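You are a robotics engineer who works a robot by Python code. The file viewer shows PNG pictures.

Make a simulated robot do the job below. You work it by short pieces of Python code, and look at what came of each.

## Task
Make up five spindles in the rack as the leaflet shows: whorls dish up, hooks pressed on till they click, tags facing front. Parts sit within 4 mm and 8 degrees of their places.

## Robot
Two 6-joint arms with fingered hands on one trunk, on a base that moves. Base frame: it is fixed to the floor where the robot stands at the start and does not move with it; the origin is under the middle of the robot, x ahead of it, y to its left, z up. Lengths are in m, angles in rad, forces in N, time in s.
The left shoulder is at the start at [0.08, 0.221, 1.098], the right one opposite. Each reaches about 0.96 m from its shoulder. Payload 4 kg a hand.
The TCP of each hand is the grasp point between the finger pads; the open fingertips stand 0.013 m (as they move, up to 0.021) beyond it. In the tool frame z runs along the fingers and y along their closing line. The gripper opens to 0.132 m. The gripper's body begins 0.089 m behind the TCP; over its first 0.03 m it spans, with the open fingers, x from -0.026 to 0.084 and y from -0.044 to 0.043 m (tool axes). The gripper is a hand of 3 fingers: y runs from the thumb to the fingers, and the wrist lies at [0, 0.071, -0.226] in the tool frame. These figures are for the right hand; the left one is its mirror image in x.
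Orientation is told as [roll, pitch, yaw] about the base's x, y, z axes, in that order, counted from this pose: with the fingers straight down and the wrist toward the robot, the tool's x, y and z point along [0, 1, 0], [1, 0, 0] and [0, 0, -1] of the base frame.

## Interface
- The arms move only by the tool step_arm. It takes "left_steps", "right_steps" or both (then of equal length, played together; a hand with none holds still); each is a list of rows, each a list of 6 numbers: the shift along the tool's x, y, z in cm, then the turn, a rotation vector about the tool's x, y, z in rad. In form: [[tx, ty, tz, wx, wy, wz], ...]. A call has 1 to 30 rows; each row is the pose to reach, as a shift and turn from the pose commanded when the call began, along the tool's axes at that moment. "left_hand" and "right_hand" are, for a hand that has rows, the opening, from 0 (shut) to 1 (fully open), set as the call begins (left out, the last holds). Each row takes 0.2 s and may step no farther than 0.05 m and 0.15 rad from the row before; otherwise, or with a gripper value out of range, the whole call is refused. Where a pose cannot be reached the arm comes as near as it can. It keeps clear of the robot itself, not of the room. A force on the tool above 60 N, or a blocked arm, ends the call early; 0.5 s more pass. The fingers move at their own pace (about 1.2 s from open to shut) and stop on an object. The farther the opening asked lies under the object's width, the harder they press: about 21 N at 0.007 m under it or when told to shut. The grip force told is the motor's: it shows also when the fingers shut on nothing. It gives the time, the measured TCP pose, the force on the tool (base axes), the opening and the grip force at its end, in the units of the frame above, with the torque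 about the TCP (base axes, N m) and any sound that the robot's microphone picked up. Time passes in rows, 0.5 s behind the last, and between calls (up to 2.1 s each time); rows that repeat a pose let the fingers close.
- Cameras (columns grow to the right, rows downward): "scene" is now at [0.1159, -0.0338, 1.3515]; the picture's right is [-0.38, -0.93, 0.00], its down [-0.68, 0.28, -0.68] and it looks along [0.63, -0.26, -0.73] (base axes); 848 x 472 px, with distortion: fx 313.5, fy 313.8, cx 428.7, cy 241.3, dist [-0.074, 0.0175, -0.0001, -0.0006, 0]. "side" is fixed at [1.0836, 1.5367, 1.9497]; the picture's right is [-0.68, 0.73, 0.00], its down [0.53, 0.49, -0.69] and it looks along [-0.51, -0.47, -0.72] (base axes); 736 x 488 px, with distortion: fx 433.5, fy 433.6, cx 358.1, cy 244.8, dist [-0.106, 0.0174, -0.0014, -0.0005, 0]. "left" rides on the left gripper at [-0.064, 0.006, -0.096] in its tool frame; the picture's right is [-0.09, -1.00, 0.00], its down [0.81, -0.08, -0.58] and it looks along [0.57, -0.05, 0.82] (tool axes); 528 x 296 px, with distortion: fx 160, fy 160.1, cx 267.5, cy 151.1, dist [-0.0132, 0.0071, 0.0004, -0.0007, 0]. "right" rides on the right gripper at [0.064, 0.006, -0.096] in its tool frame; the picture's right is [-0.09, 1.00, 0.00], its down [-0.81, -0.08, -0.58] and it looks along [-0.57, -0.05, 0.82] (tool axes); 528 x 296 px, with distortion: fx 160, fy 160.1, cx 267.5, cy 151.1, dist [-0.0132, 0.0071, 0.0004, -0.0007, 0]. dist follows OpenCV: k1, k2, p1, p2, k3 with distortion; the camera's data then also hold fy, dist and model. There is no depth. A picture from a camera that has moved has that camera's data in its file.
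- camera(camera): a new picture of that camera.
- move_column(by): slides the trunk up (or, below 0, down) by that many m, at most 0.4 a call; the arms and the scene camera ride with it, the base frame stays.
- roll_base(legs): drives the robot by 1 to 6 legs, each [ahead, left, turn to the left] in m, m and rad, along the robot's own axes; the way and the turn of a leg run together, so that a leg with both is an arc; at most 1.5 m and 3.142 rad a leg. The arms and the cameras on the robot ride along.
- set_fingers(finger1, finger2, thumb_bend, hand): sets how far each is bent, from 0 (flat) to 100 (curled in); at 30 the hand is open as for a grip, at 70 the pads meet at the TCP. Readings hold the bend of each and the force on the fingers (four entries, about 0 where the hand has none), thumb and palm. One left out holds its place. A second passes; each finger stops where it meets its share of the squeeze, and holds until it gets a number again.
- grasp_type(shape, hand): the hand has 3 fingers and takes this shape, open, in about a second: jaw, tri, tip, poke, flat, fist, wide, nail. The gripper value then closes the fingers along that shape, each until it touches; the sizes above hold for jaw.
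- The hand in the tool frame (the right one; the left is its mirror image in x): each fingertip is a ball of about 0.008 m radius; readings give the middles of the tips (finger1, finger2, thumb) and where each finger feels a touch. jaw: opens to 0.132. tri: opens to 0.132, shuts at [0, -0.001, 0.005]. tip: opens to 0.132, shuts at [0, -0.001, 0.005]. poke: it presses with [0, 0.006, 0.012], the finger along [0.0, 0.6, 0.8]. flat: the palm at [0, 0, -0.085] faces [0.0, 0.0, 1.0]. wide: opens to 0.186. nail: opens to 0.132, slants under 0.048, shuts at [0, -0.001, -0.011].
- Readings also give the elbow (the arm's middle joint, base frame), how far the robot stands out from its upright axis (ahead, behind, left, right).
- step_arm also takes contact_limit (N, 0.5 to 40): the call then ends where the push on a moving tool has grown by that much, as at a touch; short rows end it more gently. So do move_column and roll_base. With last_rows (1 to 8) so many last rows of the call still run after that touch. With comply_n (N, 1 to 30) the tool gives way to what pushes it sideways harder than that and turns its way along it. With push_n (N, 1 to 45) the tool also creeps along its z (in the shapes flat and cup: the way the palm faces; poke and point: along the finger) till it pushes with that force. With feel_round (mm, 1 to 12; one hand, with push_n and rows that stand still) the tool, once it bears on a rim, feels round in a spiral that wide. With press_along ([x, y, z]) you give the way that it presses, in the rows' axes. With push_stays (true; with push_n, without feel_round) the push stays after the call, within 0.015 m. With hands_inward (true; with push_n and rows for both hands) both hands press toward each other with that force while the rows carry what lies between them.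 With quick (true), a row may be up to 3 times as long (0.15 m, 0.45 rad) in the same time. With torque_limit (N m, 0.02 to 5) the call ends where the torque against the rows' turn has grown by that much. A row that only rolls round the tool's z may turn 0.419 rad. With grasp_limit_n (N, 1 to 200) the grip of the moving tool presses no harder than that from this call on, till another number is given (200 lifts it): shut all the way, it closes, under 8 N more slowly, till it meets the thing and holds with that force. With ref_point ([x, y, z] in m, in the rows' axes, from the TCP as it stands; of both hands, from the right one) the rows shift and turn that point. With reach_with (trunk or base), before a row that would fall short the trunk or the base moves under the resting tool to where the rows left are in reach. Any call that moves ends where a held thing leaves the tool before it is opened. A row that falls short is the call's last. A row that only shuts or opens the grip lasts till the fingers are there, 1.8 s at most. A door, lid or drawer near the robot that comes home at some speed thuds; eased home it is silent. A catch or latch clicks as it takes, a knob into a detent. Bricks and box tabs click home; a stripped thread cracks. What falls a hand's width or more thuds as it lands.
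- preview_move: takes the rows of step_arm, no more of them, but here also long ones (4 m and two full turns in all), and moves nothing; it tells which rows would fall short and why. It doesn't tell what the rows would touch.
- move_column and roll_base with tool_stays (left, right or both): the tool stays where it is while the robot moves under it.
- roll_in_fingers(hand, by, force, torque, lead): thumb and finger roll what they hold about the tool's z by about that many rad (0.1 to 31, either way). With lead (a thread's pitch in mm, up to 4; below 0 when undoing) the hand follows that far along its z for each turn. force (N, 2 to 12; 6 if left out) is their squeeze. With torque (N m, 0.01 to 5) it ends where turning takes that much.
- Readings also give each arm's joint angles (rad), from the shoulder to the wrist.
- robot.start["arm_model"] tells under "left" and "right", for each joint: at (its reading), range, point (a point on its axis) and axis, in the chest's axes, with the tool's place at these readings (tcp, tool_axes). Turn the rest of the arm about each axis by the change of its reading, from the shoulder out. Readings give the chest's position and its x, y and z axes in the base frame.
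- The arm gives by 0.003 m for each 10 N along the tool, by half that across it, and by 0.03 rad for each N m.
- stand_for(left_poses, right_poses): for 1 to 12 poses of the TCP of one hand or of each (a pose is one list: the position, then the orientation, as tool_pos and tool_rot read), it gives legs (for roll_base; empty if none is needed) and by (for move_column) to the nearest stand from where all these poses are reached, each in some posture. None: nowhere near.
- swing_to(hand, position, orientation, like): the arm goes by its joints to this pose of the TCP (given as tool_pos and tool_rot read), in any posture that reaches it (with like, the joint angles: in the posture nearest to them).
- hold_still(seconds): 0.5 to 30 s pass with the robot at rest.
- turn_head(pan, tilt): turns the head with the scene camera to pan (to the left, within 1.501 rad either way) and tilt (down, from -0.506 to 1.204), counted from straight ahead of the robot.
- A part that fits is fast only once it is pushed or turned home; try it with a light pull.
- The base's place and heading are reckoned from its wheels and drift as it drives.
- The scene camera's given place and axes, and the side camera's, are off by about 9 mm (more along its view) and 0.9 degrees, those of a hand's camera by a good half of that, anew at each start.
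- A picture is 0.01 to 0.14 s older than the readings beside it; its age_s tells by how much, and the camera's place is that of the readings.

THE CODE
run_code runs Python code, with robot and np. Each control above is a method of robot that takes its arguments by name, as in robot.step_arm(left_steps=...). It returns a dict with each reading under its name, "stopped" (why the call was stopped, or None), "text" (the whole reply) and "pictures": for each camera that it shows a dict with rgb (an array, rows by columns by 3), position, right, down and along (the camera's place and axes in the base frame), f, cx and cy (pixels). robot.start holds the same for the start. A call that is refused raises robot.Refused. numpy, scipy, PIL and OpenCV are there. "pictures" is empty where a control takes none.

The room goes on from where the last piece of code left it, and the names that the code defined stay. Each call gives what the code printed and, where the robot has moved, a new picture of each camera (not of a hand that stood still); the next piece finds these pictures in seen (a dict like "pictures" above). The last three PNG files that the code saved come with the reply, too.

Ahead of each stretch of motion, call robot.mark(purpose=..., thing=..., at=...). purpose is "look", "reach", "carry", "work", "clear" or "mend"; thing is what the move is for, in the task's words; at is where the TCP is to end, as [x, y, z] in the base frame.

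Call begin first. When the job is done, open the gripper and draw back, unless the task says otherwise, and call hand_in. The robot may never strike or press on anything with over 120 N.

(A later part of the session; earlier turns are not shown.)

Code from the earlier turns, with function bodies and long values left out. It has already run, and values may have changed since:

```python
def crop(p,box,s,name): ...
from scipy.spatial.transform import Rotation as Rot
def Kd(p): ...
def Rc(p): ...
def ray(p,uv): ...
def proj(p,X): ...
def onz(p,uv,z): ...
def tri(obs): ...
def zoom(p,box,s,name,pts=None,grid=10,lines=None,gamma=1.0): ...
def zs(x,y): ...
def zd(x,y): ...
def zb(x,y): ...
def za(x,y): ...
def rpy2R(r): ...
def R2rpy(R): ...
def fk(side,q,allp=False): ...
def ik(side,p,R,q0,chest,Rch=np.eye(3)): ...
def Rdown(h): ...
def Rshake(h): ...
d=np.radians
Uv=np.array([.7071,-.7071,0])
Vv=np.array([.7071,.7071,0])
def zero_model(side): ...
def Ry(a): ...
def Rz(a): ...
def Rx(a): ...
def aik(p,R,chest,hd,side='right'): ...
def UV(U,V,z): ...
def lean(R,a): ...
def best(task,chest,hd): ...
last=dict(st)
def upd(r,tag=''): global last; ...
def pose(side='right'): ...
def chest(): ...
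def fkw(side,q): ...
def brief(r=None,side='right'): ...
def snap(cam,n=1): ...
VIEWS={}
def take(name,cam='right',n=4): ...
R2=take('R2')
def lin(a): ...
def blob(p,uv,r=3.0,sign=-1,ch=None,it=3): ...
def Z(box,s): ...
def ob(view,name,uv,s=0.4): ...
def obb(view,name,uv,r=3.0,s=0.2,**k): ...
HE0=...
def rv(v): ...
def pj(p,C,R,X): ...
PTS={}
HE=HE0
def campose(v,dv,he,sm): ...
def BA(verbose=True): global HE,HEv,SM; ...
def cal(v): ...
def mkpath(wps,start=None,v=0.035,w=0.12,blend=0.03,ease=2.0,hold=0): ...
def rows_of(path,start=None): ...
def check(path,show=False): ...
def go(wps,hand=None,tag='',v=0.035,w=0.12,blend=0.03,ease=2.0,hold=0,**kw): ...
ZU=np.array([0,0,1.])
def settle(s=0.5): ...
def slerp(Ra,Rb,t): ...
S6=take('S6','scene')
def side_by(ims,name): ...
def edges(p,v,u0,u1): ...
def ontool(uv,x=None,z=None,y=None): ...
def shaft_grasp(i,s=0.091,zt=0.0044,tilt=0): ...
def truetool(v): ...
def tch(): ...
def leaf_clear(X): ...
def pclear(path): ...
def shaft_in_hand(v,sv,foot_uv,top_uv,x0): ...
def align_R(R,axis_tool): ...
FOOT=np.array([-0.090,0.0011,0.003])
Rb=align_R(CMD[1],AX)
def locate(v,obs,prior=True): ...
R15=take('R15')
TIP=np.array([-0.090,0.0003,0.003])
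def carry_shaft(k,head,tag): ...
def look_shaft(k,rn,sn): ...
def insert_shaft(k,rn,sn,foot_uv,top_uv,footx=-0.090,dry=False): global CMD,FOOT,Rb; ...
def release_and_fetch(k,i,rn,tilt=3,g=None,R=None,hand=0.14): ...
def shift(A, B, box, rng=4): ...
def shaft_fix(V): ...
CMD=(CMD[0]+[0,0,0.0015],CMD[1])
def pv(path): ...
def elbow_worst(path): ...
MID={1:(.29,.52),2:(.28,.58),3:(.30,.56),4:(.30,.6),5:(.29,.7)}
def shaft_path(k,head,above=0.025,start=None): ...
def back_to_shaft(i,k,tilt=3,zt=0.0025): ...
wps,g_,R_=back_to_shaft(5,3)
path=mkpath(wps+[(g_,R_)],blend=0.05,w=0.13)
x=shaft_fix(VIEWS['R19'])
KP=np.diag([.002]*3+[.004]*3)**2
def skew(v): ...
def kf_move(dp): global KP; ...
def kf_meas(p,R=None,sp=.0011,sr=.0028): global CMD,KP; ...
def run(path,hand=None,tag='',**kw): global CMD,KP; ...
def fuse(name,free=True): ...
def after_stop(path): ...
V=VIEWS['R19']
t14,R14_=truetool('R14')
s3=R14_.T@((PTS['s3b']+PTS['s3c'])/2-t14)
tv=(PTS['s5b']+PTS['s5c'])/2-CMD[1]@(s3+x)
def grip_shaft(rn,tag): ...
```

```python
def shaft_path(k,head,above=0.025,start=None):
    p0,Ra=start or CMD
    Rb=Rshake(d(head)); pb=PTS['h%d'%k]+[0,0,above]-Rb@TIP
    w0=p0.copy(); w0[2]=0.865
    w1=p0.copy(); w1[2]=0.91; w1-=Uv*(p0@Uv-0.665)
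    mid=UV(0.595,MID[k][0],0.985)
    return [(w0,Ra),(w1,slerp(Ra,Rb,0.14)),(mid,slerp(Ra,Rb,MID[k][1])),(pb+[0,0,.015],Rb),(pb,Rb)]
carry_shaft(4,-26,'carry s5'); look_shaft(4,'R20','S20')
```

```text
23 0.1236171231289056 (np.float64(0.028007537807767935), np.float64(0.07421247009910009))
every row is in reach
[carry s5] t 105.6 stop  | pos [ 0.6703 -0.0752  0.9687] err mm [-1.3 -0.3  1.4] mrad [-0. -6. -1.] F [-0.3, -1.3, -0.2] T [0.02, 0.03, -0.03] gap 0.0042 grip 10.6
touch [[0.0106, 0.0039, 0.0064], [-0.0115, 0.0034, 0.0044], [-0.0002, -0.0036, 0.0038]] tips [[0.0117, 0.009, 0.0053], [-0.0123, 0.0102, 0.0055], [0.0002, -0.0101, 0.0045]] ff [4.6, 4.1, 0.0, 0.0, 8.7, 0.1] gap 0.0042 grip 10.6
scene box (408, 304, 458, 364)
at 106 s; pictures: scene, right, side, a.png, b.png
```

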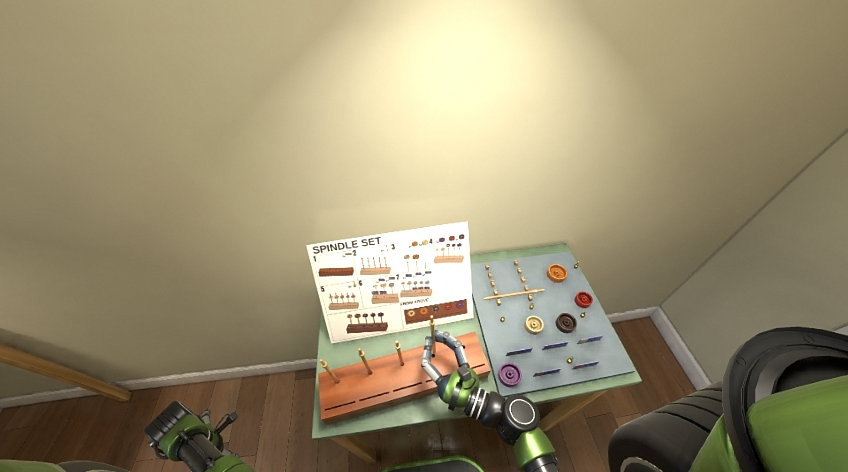

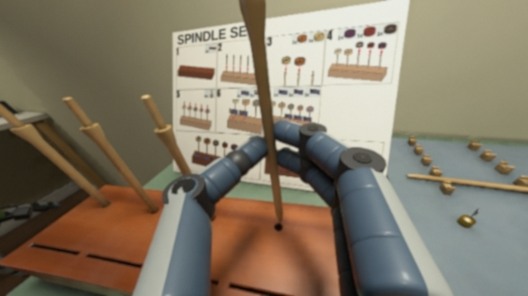

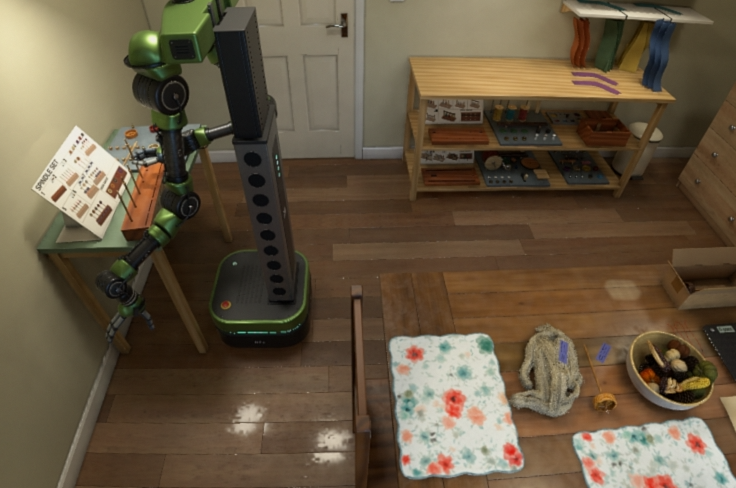

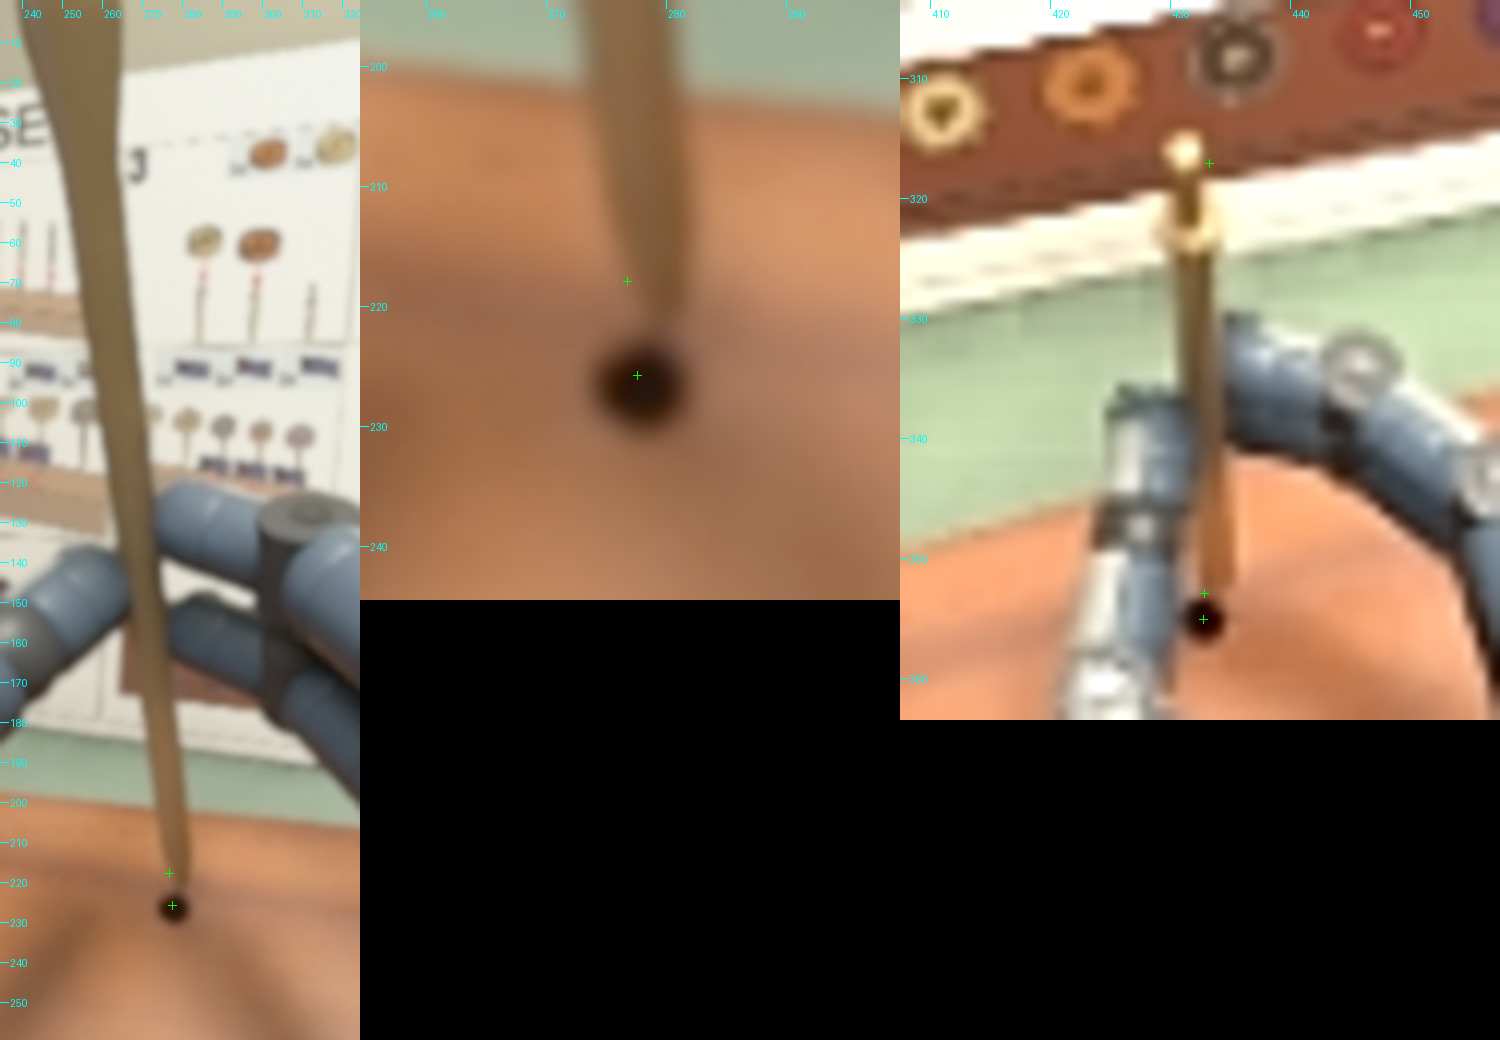

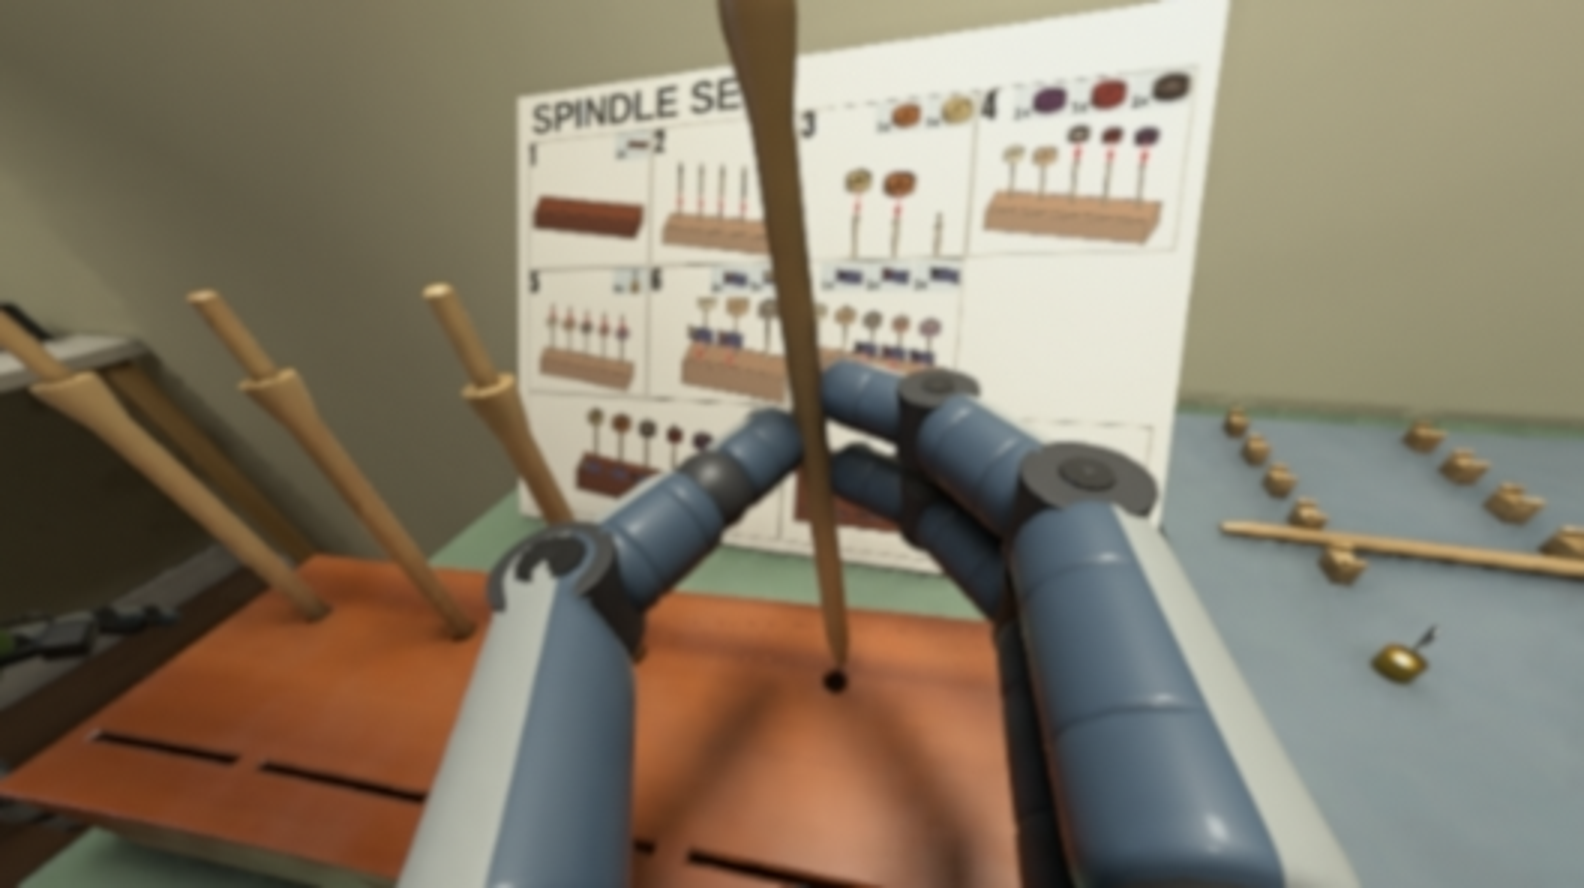

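```python
def rel(path,true):
    t,R=true; G=CMD[1]@R.T
    return [(CMD[0]+G@(p-t),G@Q) for p,Q in path]
def insert_shaft(k,rn,sn,foot_uv,top_uv,footx=-0.090,dry=False):
    global Rb,FOOT
    hn='h%d'%k; hv=blob(VIEWS[rn],proj(cal(rn),PTS[hn]),5.5); locate(rn,{hn:(hv,.25)})
    t,R=truetool(rn); FOOT=ontool(foot_uv,x=footx)
    C=cal(sn)['position']; a=R.T@(C-t); b=R.T@ray(cal(sn),top_uv); top=a+b*(footx+0.195-a[0])/b[0]
    AX=top-FOOT; AX/=np.linalg.norm(AX); print('hole',R.T@(PTS[hn]-t),'foot',FOOT,'top',top)
    if dry: return
    Rb=align_R(R,AX); h=PTS[hn]
    dz=[0.012,0.007,0.002,-0.002,-0.006,-0.010,-0.015,-0.020,-0.025,-0.030,-0.035,-0.040,-0.044,-0.047,-0.049,-0.051,-0.053,-0.055]
    path=rel([(h+[0,0,q]-Rb@FOOT,Rb) for q in dz],(t,R))
    run(path,tag='insert %d'%k,contact_limit=2.2); tch()
    print('depth',h[2]-(pose()[0]+Rb@FOOT)[2])
    take(rn+'i');fuse(rn+'i',False)
    zoom(VIEWS[rn+'i'],(0,0,528,296),3,'a.png',grid=0)
insert_shaft(4,'R20','S20',(279.5,220.3),Z((408,304),12)(1185-900,150),footx=-0.0905)
```

```text
res [[-0.0, -0.0]] true-cmd mm [ 0.9 -0.1  0.5] mrad [-0.  -0.2  0. ]
hole [-0.1057  0.0007  0.0022] foot [-0.0905  0.0029  0.0005] top [ 0.1045 -0.002   0.0063]
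[insert 4] t 109.6 stop stopped in row 17 (right hand): the force on the tool change | pos [ 0.6712 -0.0758  0.9036] err mm [ 0.6 -1.4  6.3] mrad [-1.  3. -1.] F [0.8, 0.6, 1.8] T [0.02, -0.04, 0.0] gap 0.0041 grip 10.0
touch [[0.011, 0.0026, 0.0046], [-0.0111, 0.0042, 0.0044], [-0.0003, -0.0041, 0.004]] tips [[0.0117, 0.009, 0.0053], [-0.0123, 0.0102, 0.0055], [0.0002, -0.0101, 0.0045]] ff [4.8, 4.4, 0.0, 0.0, 9.0, 0.0] gap 0.0041 grip 10.0
depth 0.0491916733094826
at 110 s; pictures: scene, right, side, a.png
```

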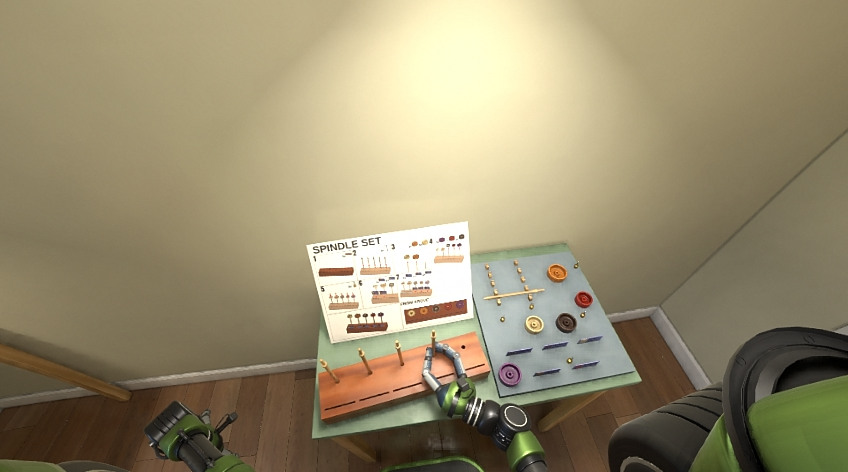

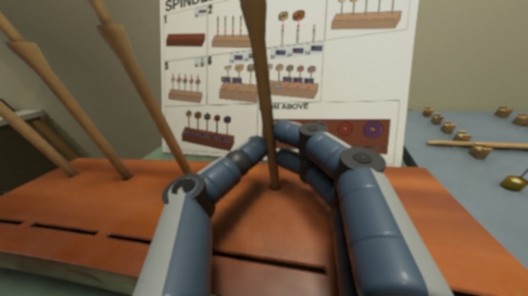

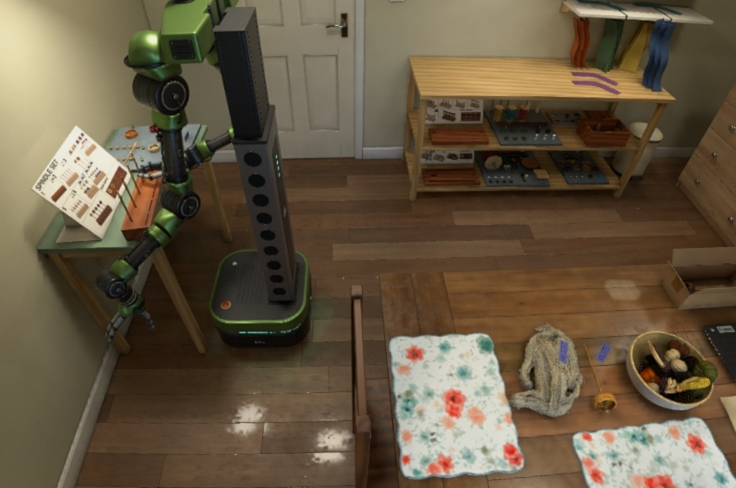

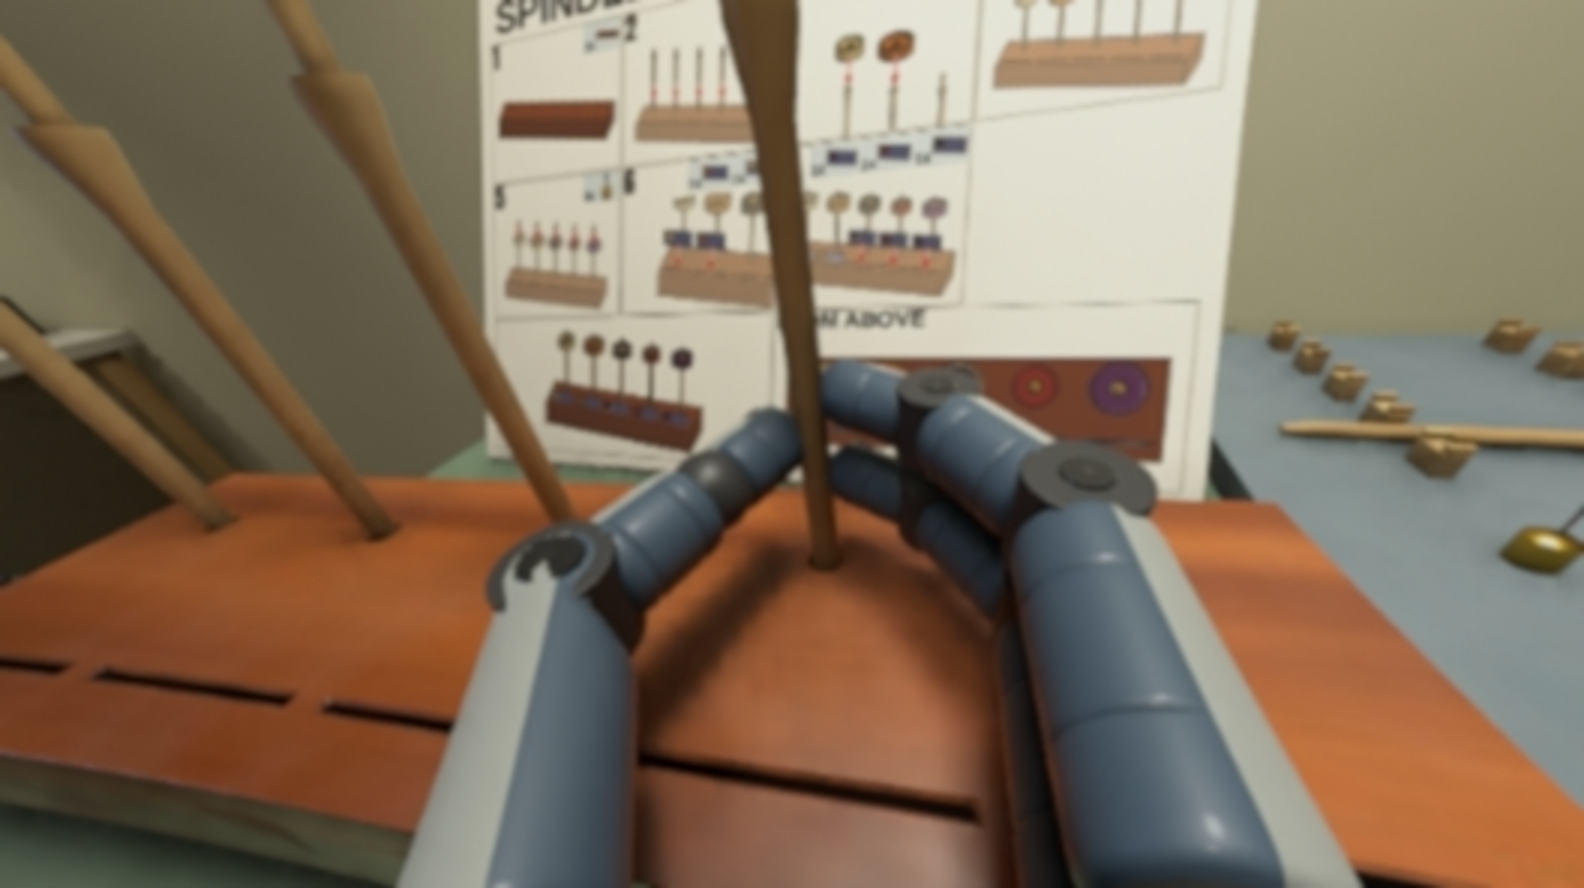

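```python
def scene_cal(sn):
    V=VIEWS[sn]; o={}
    for n,r in (('wP',2),('wM',1.6),('h5',3),('wW',1.6)):
        o[n]=(blob(V,proj(cal(sn),PTS[n]),r),.25)
    return o
s=cal('S20'); zoom(S6 if False else VIEWS['S20'],(475,280,555,310),16,'a.png')
z=Z((0,0),3); foot20=z(1222,527); foot20i=z(1282,428)
z=Z((470,240),7); fS=z(92,409); tS=z(525,348)
X,e=tri([(cal('S11'),fS),(cal('R20'),foot20),(cal('R20i'),foot20i),(cal('R18'),Z((0,0),3)(1488,590)),(cal('R14'),Z((0,0),2.8)(893,586))]); print(X,e,X@Uv,X@Vv)
for zz in (0.8235,):
    T=onz(cal('S11'),tS,zz); print(T,T@Uv,T@Vv,np.linalg.norm(T-X))
z=Z((100,0),3.2)
for v,pts in (('R17',[z(985,130),z(905,360),z(868,465)]),('R19',[z(1190,120),z(1075,320),z(985,505)])):
    P=onz(cal(v),np.array(pts),0.8225); print(v,np.round(np.c_[P@Uv,P@Vv],4).tolist())
P=onz(cal('R14'),np.array([Z((0,0),2.8)(*q) for q in [(968,100),(945,260),(930,340),(893,580)]]),0.8225); print(np.round(np.c_[P@Uv,P@Vv],4).tolist())
```

```text
[ 0.6693 -0.322   0.8225] [array([0. , 0.4]), array([-0.5, -0.1]), array([ 0.1, -0. ]), array([ 0.6, -0.8]), array([-0.2, -0.5])] 0.7009079358659618 0.24557622799353537
[ 0.5304 -0.4668  0.8235] 0.7051068312365285 0.04494712256793784 0.20067753327943558
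R17 [[0.7034, 0.0955], [0.7031, 0.1366], [0.7031, 0.1638]]
R19 [[0.7049, 0.0965], [0.7057, 0.1291], [0.7038, 0.1764]]
[[0.7031, 0.0898], [0.7023, 0.1204], [0.7026, 0.1408], [0.701, 0.2426]]
at 110 s; pictures: a.png
```

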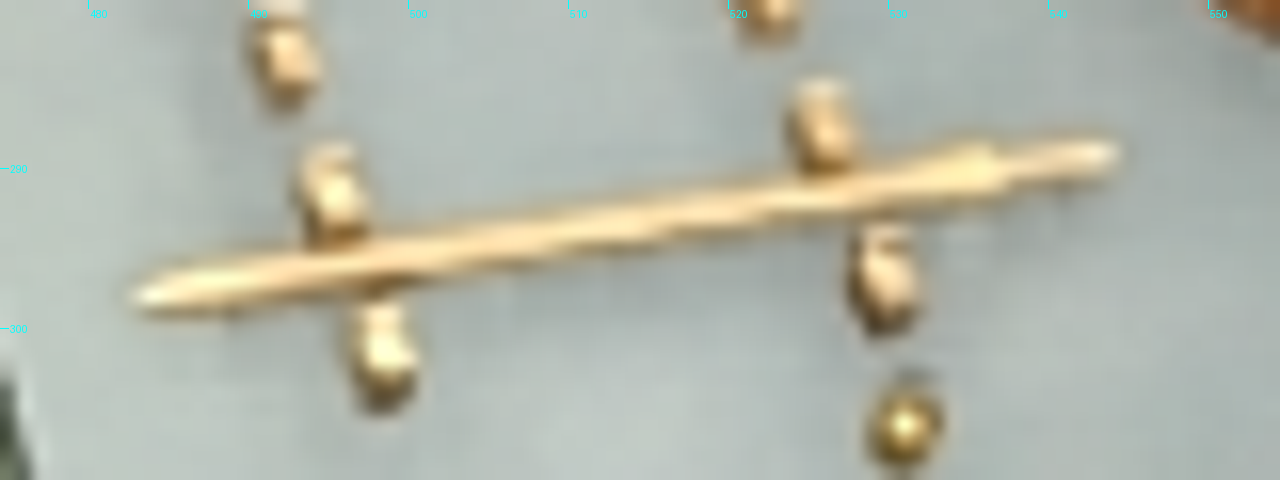

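```python
fa=UV(.7010,.2445,.8222); ft=UV(.7048,.0475,.8238); ax=ft-fa; ax[2]=0; ax/=np.linalg.norm(ax)
gF=fa+ax*0.097; RF=np.stack([ax,np.cross(-ZU,ax),-ZU],1)
p0,Ra=CMD; w0=p0-Ra[:,2]*0.035+[0,0,0.004]
robot.mark(purpose='clear',thing='shaft in hole 4',at=w0.tolist())
run([CMD]*2+mkpath([(w0,Ra)],ease=1),hand=0.14,tag='release')
above=np.r_[gF[:2],0.885]
robot.mark(purpose='mend',thing='the fallen shaft',at=[gF[0],gF[1],0.825])
path=mkpath([(UV(.585,.305,.955),slerp(RF,Ra,.57)),(UV(.675,.16,.91),slerp(RF,Ra,.08)),(above,RF)],blend=0.05,w=0.13,ease=2.5)
print(len(path),check(path),elbow_worst(path),pv(path)); assert 'every row' in pv(path)
run(path,tag='above fallen')
r=upd(robot.grasp_type(shape='nail',hand='right')); print(r['right_fingertips'],r['right_bend'],r['right_finger_gap'],r['right_shape'])
R21=take('R21');fuse('R21'); zoom(R21,(0,0,528,296),2.8,'a.png',grid=20,gamma=.7,lines=[proj(cal('R21'),np.linspace(fa,ft,30))],pts=pj(R2,HE[0],HE[1],np.array(last['right_fingertips'])))
```

```text
[release] t 112.0 stop  | pos [ 0.6393 -0.0593  0.9066] err mm [ 0.1 -0.2  0. ] mrad [-0.  5. -1.] F [0.3, 0.1, -0.3] T [0.02, -0.01, 0.0] gap 0.0177 grip 0.1
21 0.13654719104107516 -0.024902162623308854 every row is in reach
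[above fallen] t 116.7 stop  | pos [ 0.6008 -0.3935  0.8858] err mm [-0.5 -0.8  0.8] mrad [ 4. -3. -2.] F [0.3, 0.2, 0.2] T [0.0, 0.02, -0.02] gap 0.0177 grip 0.1
[[0.0118, 0.0718, 0.0061], [-0.0116, 0.0721, 0.0063], [-0.0002, -0.0732, 0.0043]] [31.0, 31.0, 31.0] 0.1305 nail
at 118 s; pictures: scene, right, side, a.png
```

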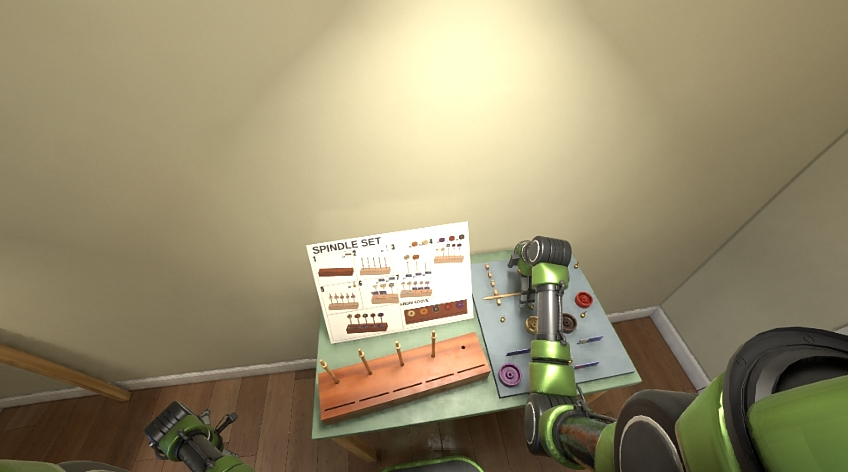

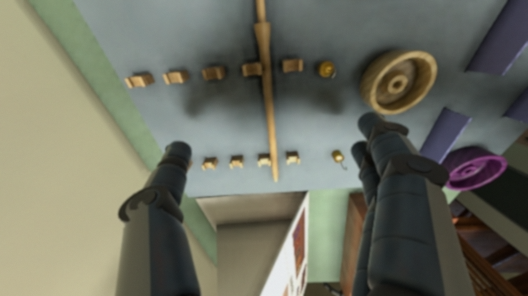

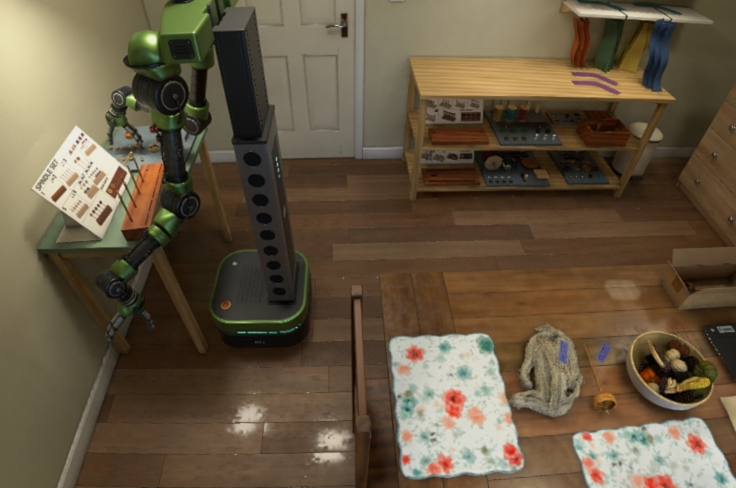

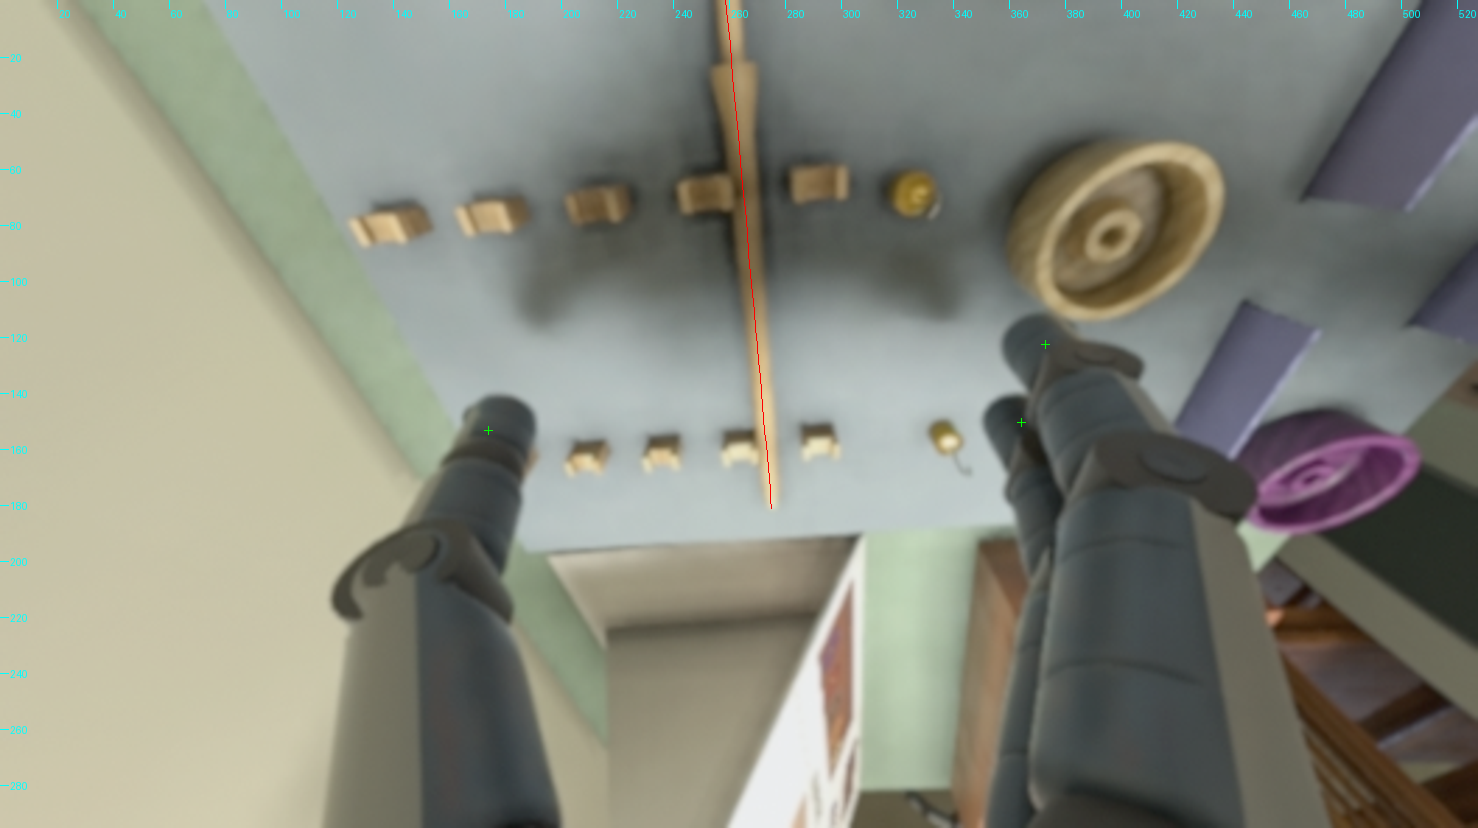

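```python
path=[(np.r_[gF[:2],zz],RF) for zz in (0.883,0.879,0.873,0.866,0.859,0.853,0.848,0.845,0.844)]
run(path,hand=0.018/0.132,tag='nail down'); print(last['right_fingertips'],last['right_bend'])
R22=take('R22');fuse('R22'); zoom(R22,(150,0,420,250),4.5,'a.png',grid=20,gamma=.6,lines=[proj(cal('R22'),np.linspace(fa,ft,30))],pts=pj(R2,HE[0],HE[1],np.array(last['right_fingertips'])))
```

```text
[nail down] t 120.0 stop  | pos [ 0.6011 -0.3932  0.8449] err mm [-0.2 -0.5  0.9] mrad [ 1. -4. -0.] F [0.1, 0.6, -0.1] T [0.01, 0.01, 0.03] gap 0.0187 grip 0.1
[[0.0118, 0.0171, -0.0111], [-0.0116, 0.0162, -0.0113], [0.0003, -0.0173, -0.0127]] [70.0, 71.0, 50.0]
at 120 s; pictures: scene, right, side, a.png
```

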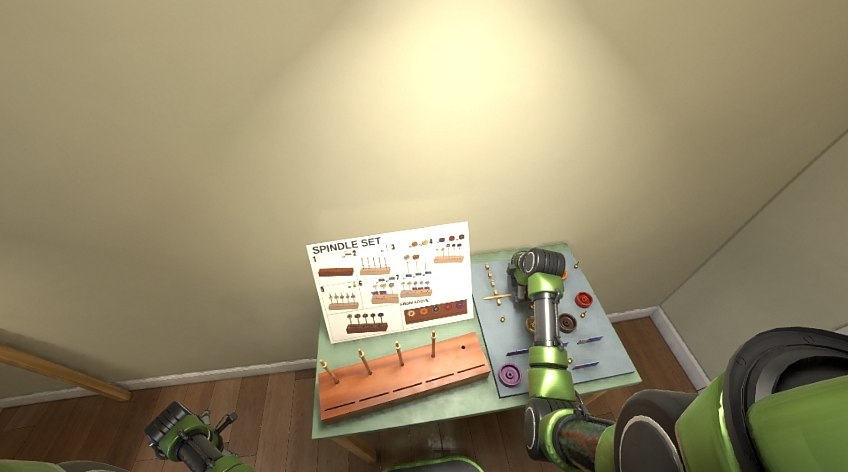

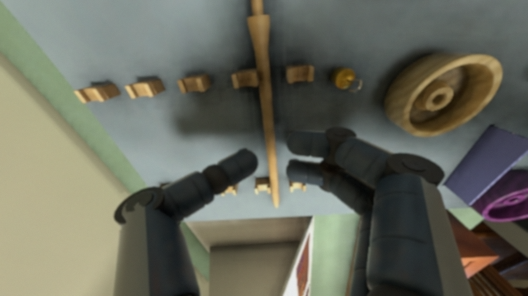

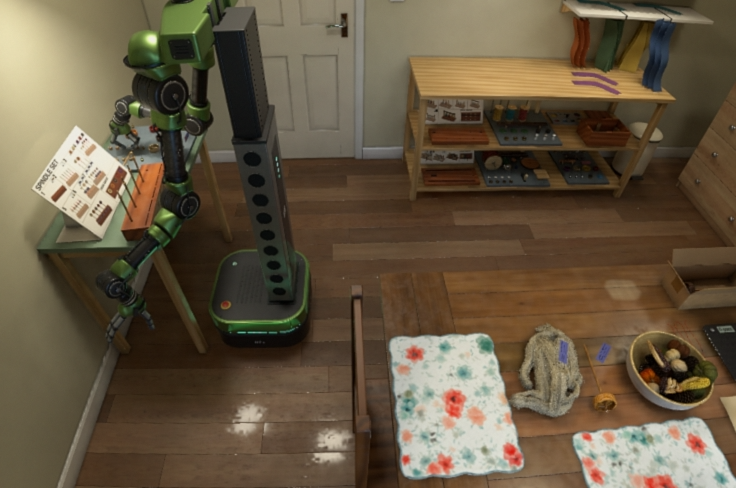

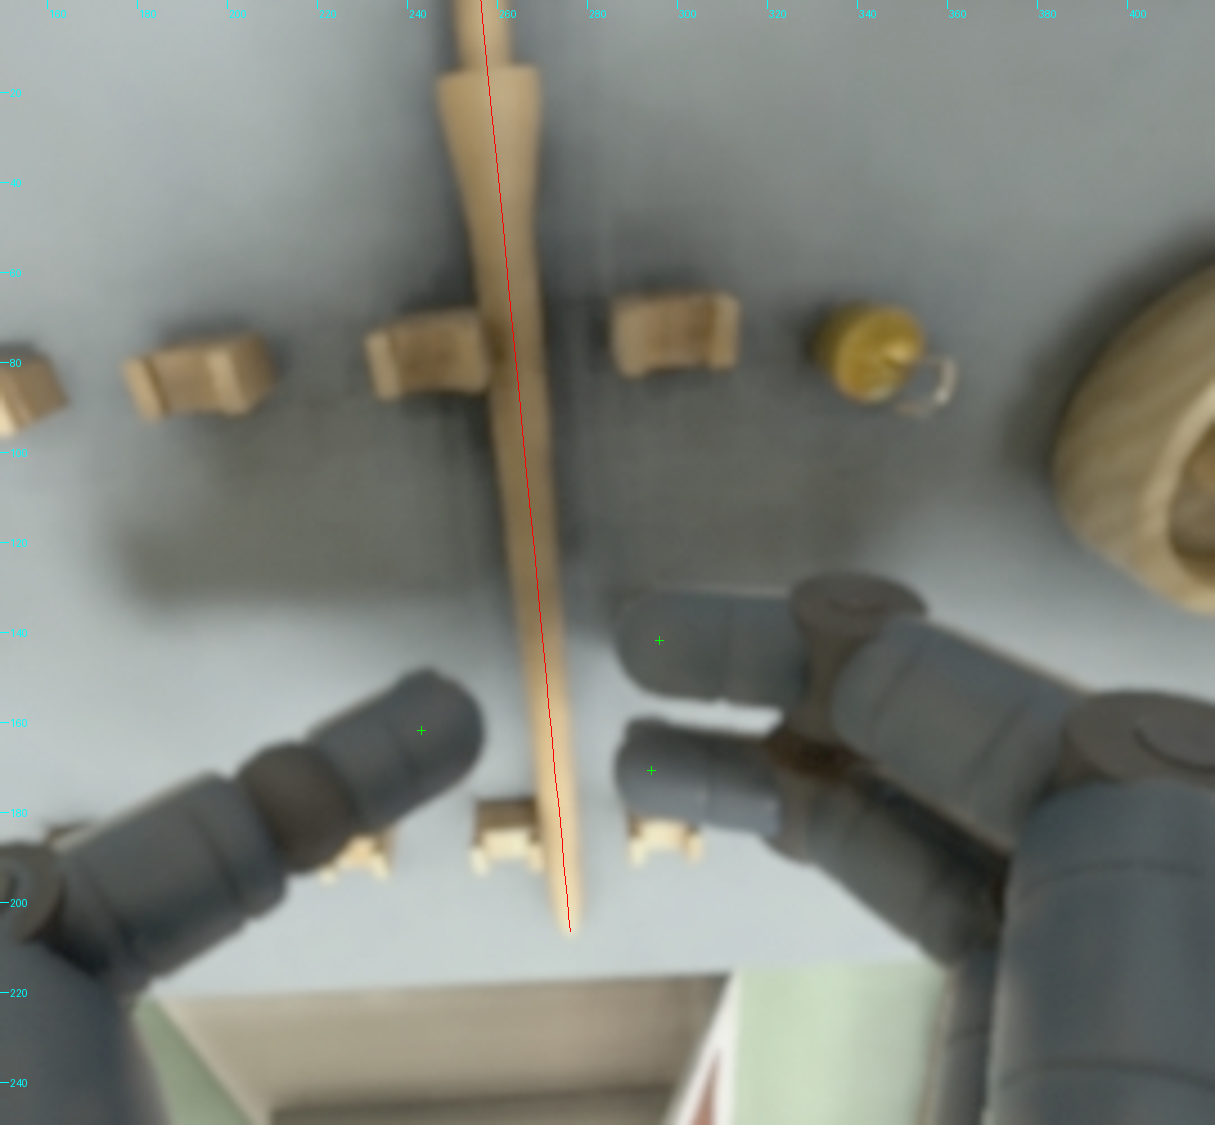

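```python
gF=fa+ax*0.093
go([(np.r_[gF[:2],0.8185],RF)],v=0.008,tag='near mat')
run([CMD]*6,push_n=3,tag='press'); tch(); print(last.get('right_mean force'))
```

```text
[near mat] t 121.6 stop  | pos [ 0.6034 -0.3901  0.8181] err mm [-0.7 -0.3 -0.4] mrad [ 2. -2. -0.] F [-0.4, -0.3, 0.0] T [-0.02, 0.05, 0.05] gap 0.0172 grip 0.1
[press] t 123.1 stop  | pos [ 0.6034 -0.391   0.8162] err mm [-0.6 -1.2 -2.2] mrad [-0. -4. -1.] F [0.3, 0.3, 1.7] T [-0.02, -0.03, 0.02] gap 0.0172 grip 0.1
touch [None, None, [0.0001, -0.015, -0.0023]] tips [[0.0119, 0.0171, -0.0109], [-0.0119, 0.0172, -0.0098], [-0.0005, -0.018, -0.0115]] ff [0.0, 0.1, 0.0, 0.0, 3.1, 0.0] gap 0.0172 grip 0.1
[0.31, 0.23, 1.72]
at 123 s; pictures: scene, right, side
```

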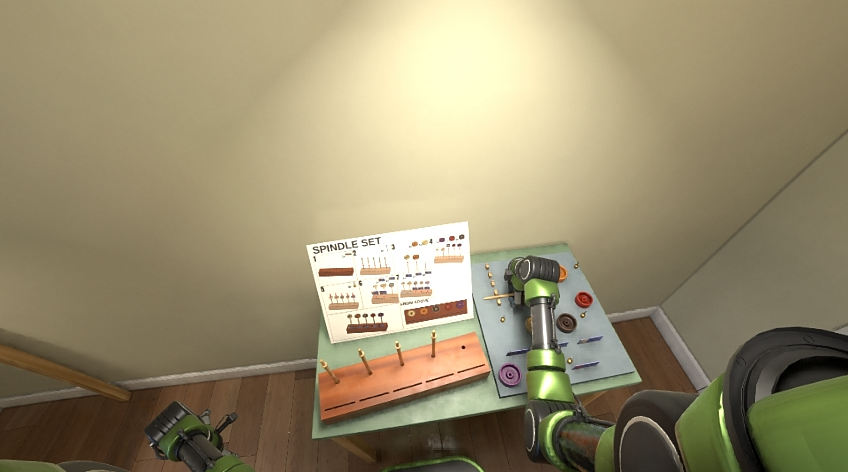

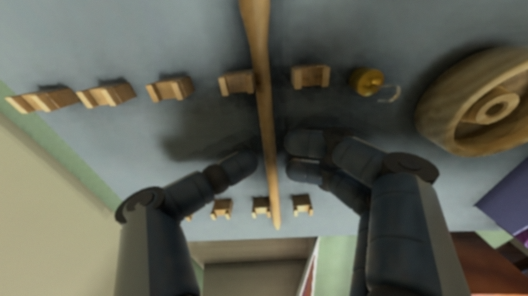

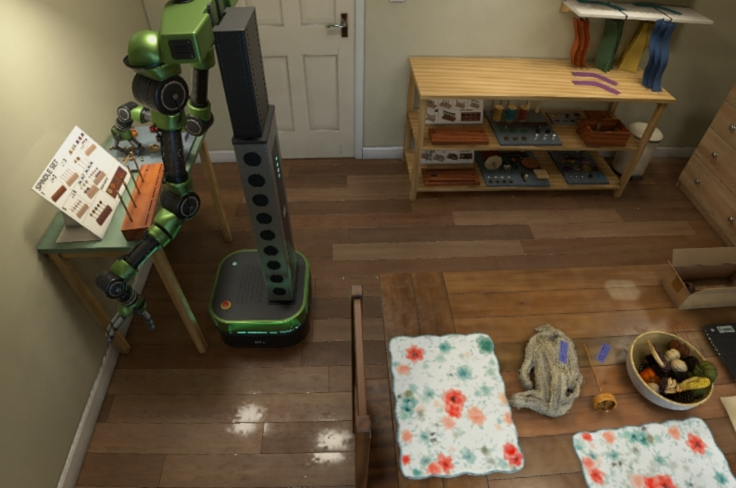

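```python
run([CMD]*8,hand=0,push_n=3,grasp_limit_n=5,tag='shut nail'); tch()
R23=take('R23');fuse('R23',False); zoom(R23,(200,0,360,250),5,'a.png',grid=20,gamma=.5)
```

```text
[shut nail] t 125.5 stop  | pos [ 0.6032 -0.391   0.8158] err mm [-0.2  0.  -0.4] mrad [ 1. -3. -2.] F [-0.2, -0.4, 2.0] T [-0.01, 0.01, 0.0] gap 0.0041 grip 5.0
touch [[0.0122, 0.0032, -0.0096], [-0.0117, 0.0028, -0.0086], [-0.0004, -0.0052, -0.008]] tips [[0.0121, 0.0094, -0.0108], [-0.0119, 0.0087, -0.0116], [-0.0003, -0.0106, -0.0131]] ff [2.1, 1.7, 0.1, 0.1, 4.9, 0.0] gap 0.0041 grip 5.0
at 126 s; pictures: scene, right, side, a.png
```

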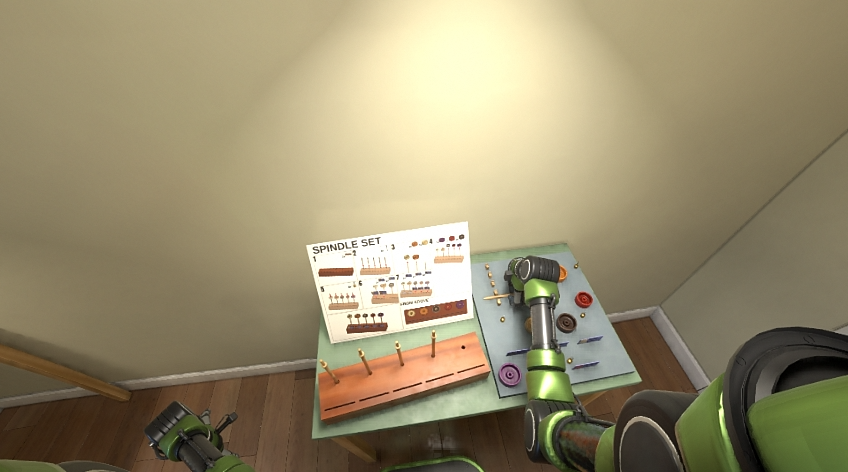

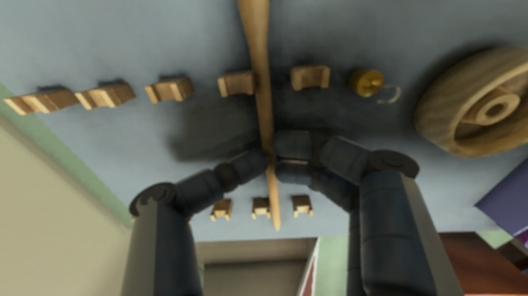

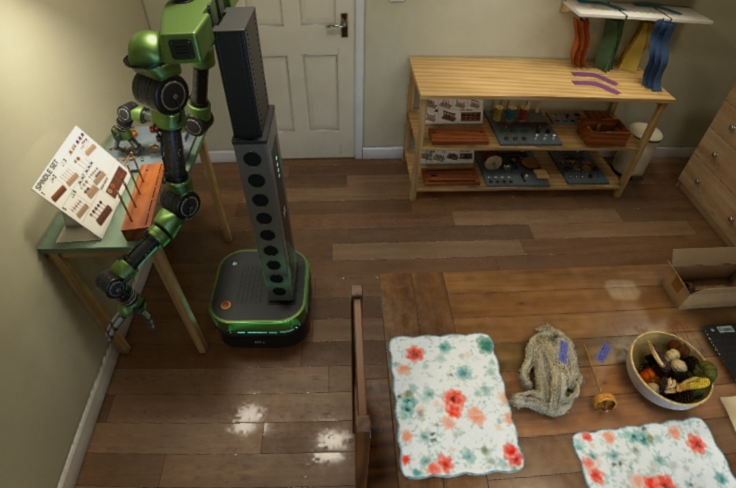

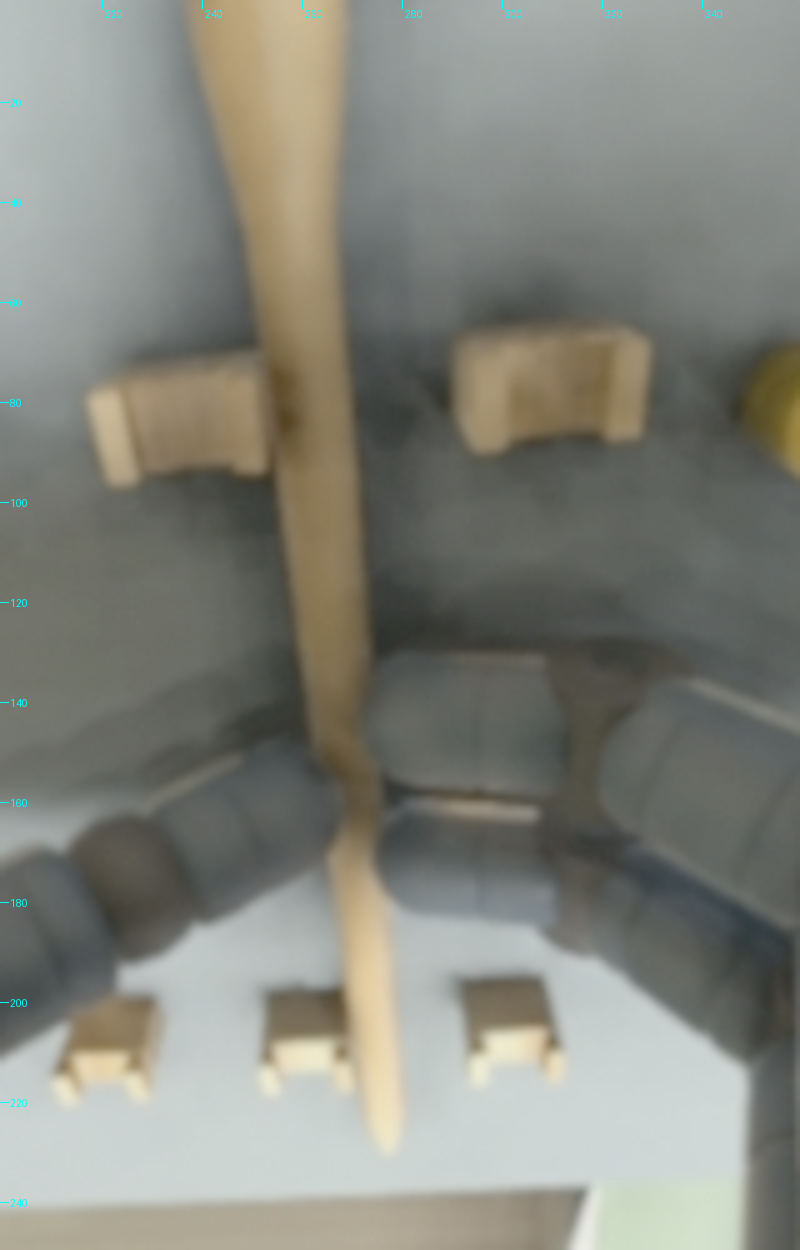

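```python
cn=(ontool((222,87),z=-.0215)+ontool((249,83),z=-.0215))/2; cf=(ontool((253.5,215.5),z=-.0215)+ontool((269,215),z=-.0215))/2
sn_=ontool((260.8,83),z=-.008); sf=ontool((274.8,212),z=-.0068); print(cn,cf,sn_,sf)
g0,Q0=CMD
robot.mark(purpose='mend',thing='fallen shaft onto the cradle, for a proper grip',at=(g0+Q0@np.array([0,cn[1],-.0125])).tolist())
run([(g0+[0,0,dz],Q0) for dz in (0.003,0.008)],tag='trial lift'); tch()
R24=take('R24');fuse('R24'); side_by([zoom(p,(200,0,360,250),4.5,None,grid=20,gamma=.5) for p in (R23,R24)],'a.png')
```

```text
[ 0.0496 -0.0108 -0.0215] [-0.0464 -0.0104 -0.0215] [ 0.0466 -0.0006 -0.008 ] [-0.0649 -0.0006 -0.0068]
[trial lift] t 126.5 stop  | pos [ 0.6026 -0.3897  0.8224] err mm [-0.6  1.3 -1.4] mrad [ 1. -3. -2.] F [-2.1, 2.2, 0.3] T [0.0, -0.01, 0.0] gap 0.002 grip 4.4
touch [[0.0126, 0.0027, -0.0038], [-0.0083, 0.0014, -0.0042], None] tips [[0.0116, 0.0075, -0.011], [-0.0121, 0.0078, -0.0122], [-0.0007, -0.008, -0.0136]] ff [1.9, 0.6, 0.0, 0.0, 0.0, 0.0] gap 0.002 grip 4.4
at 126 s; pictures: scene, right, side, a.png
```

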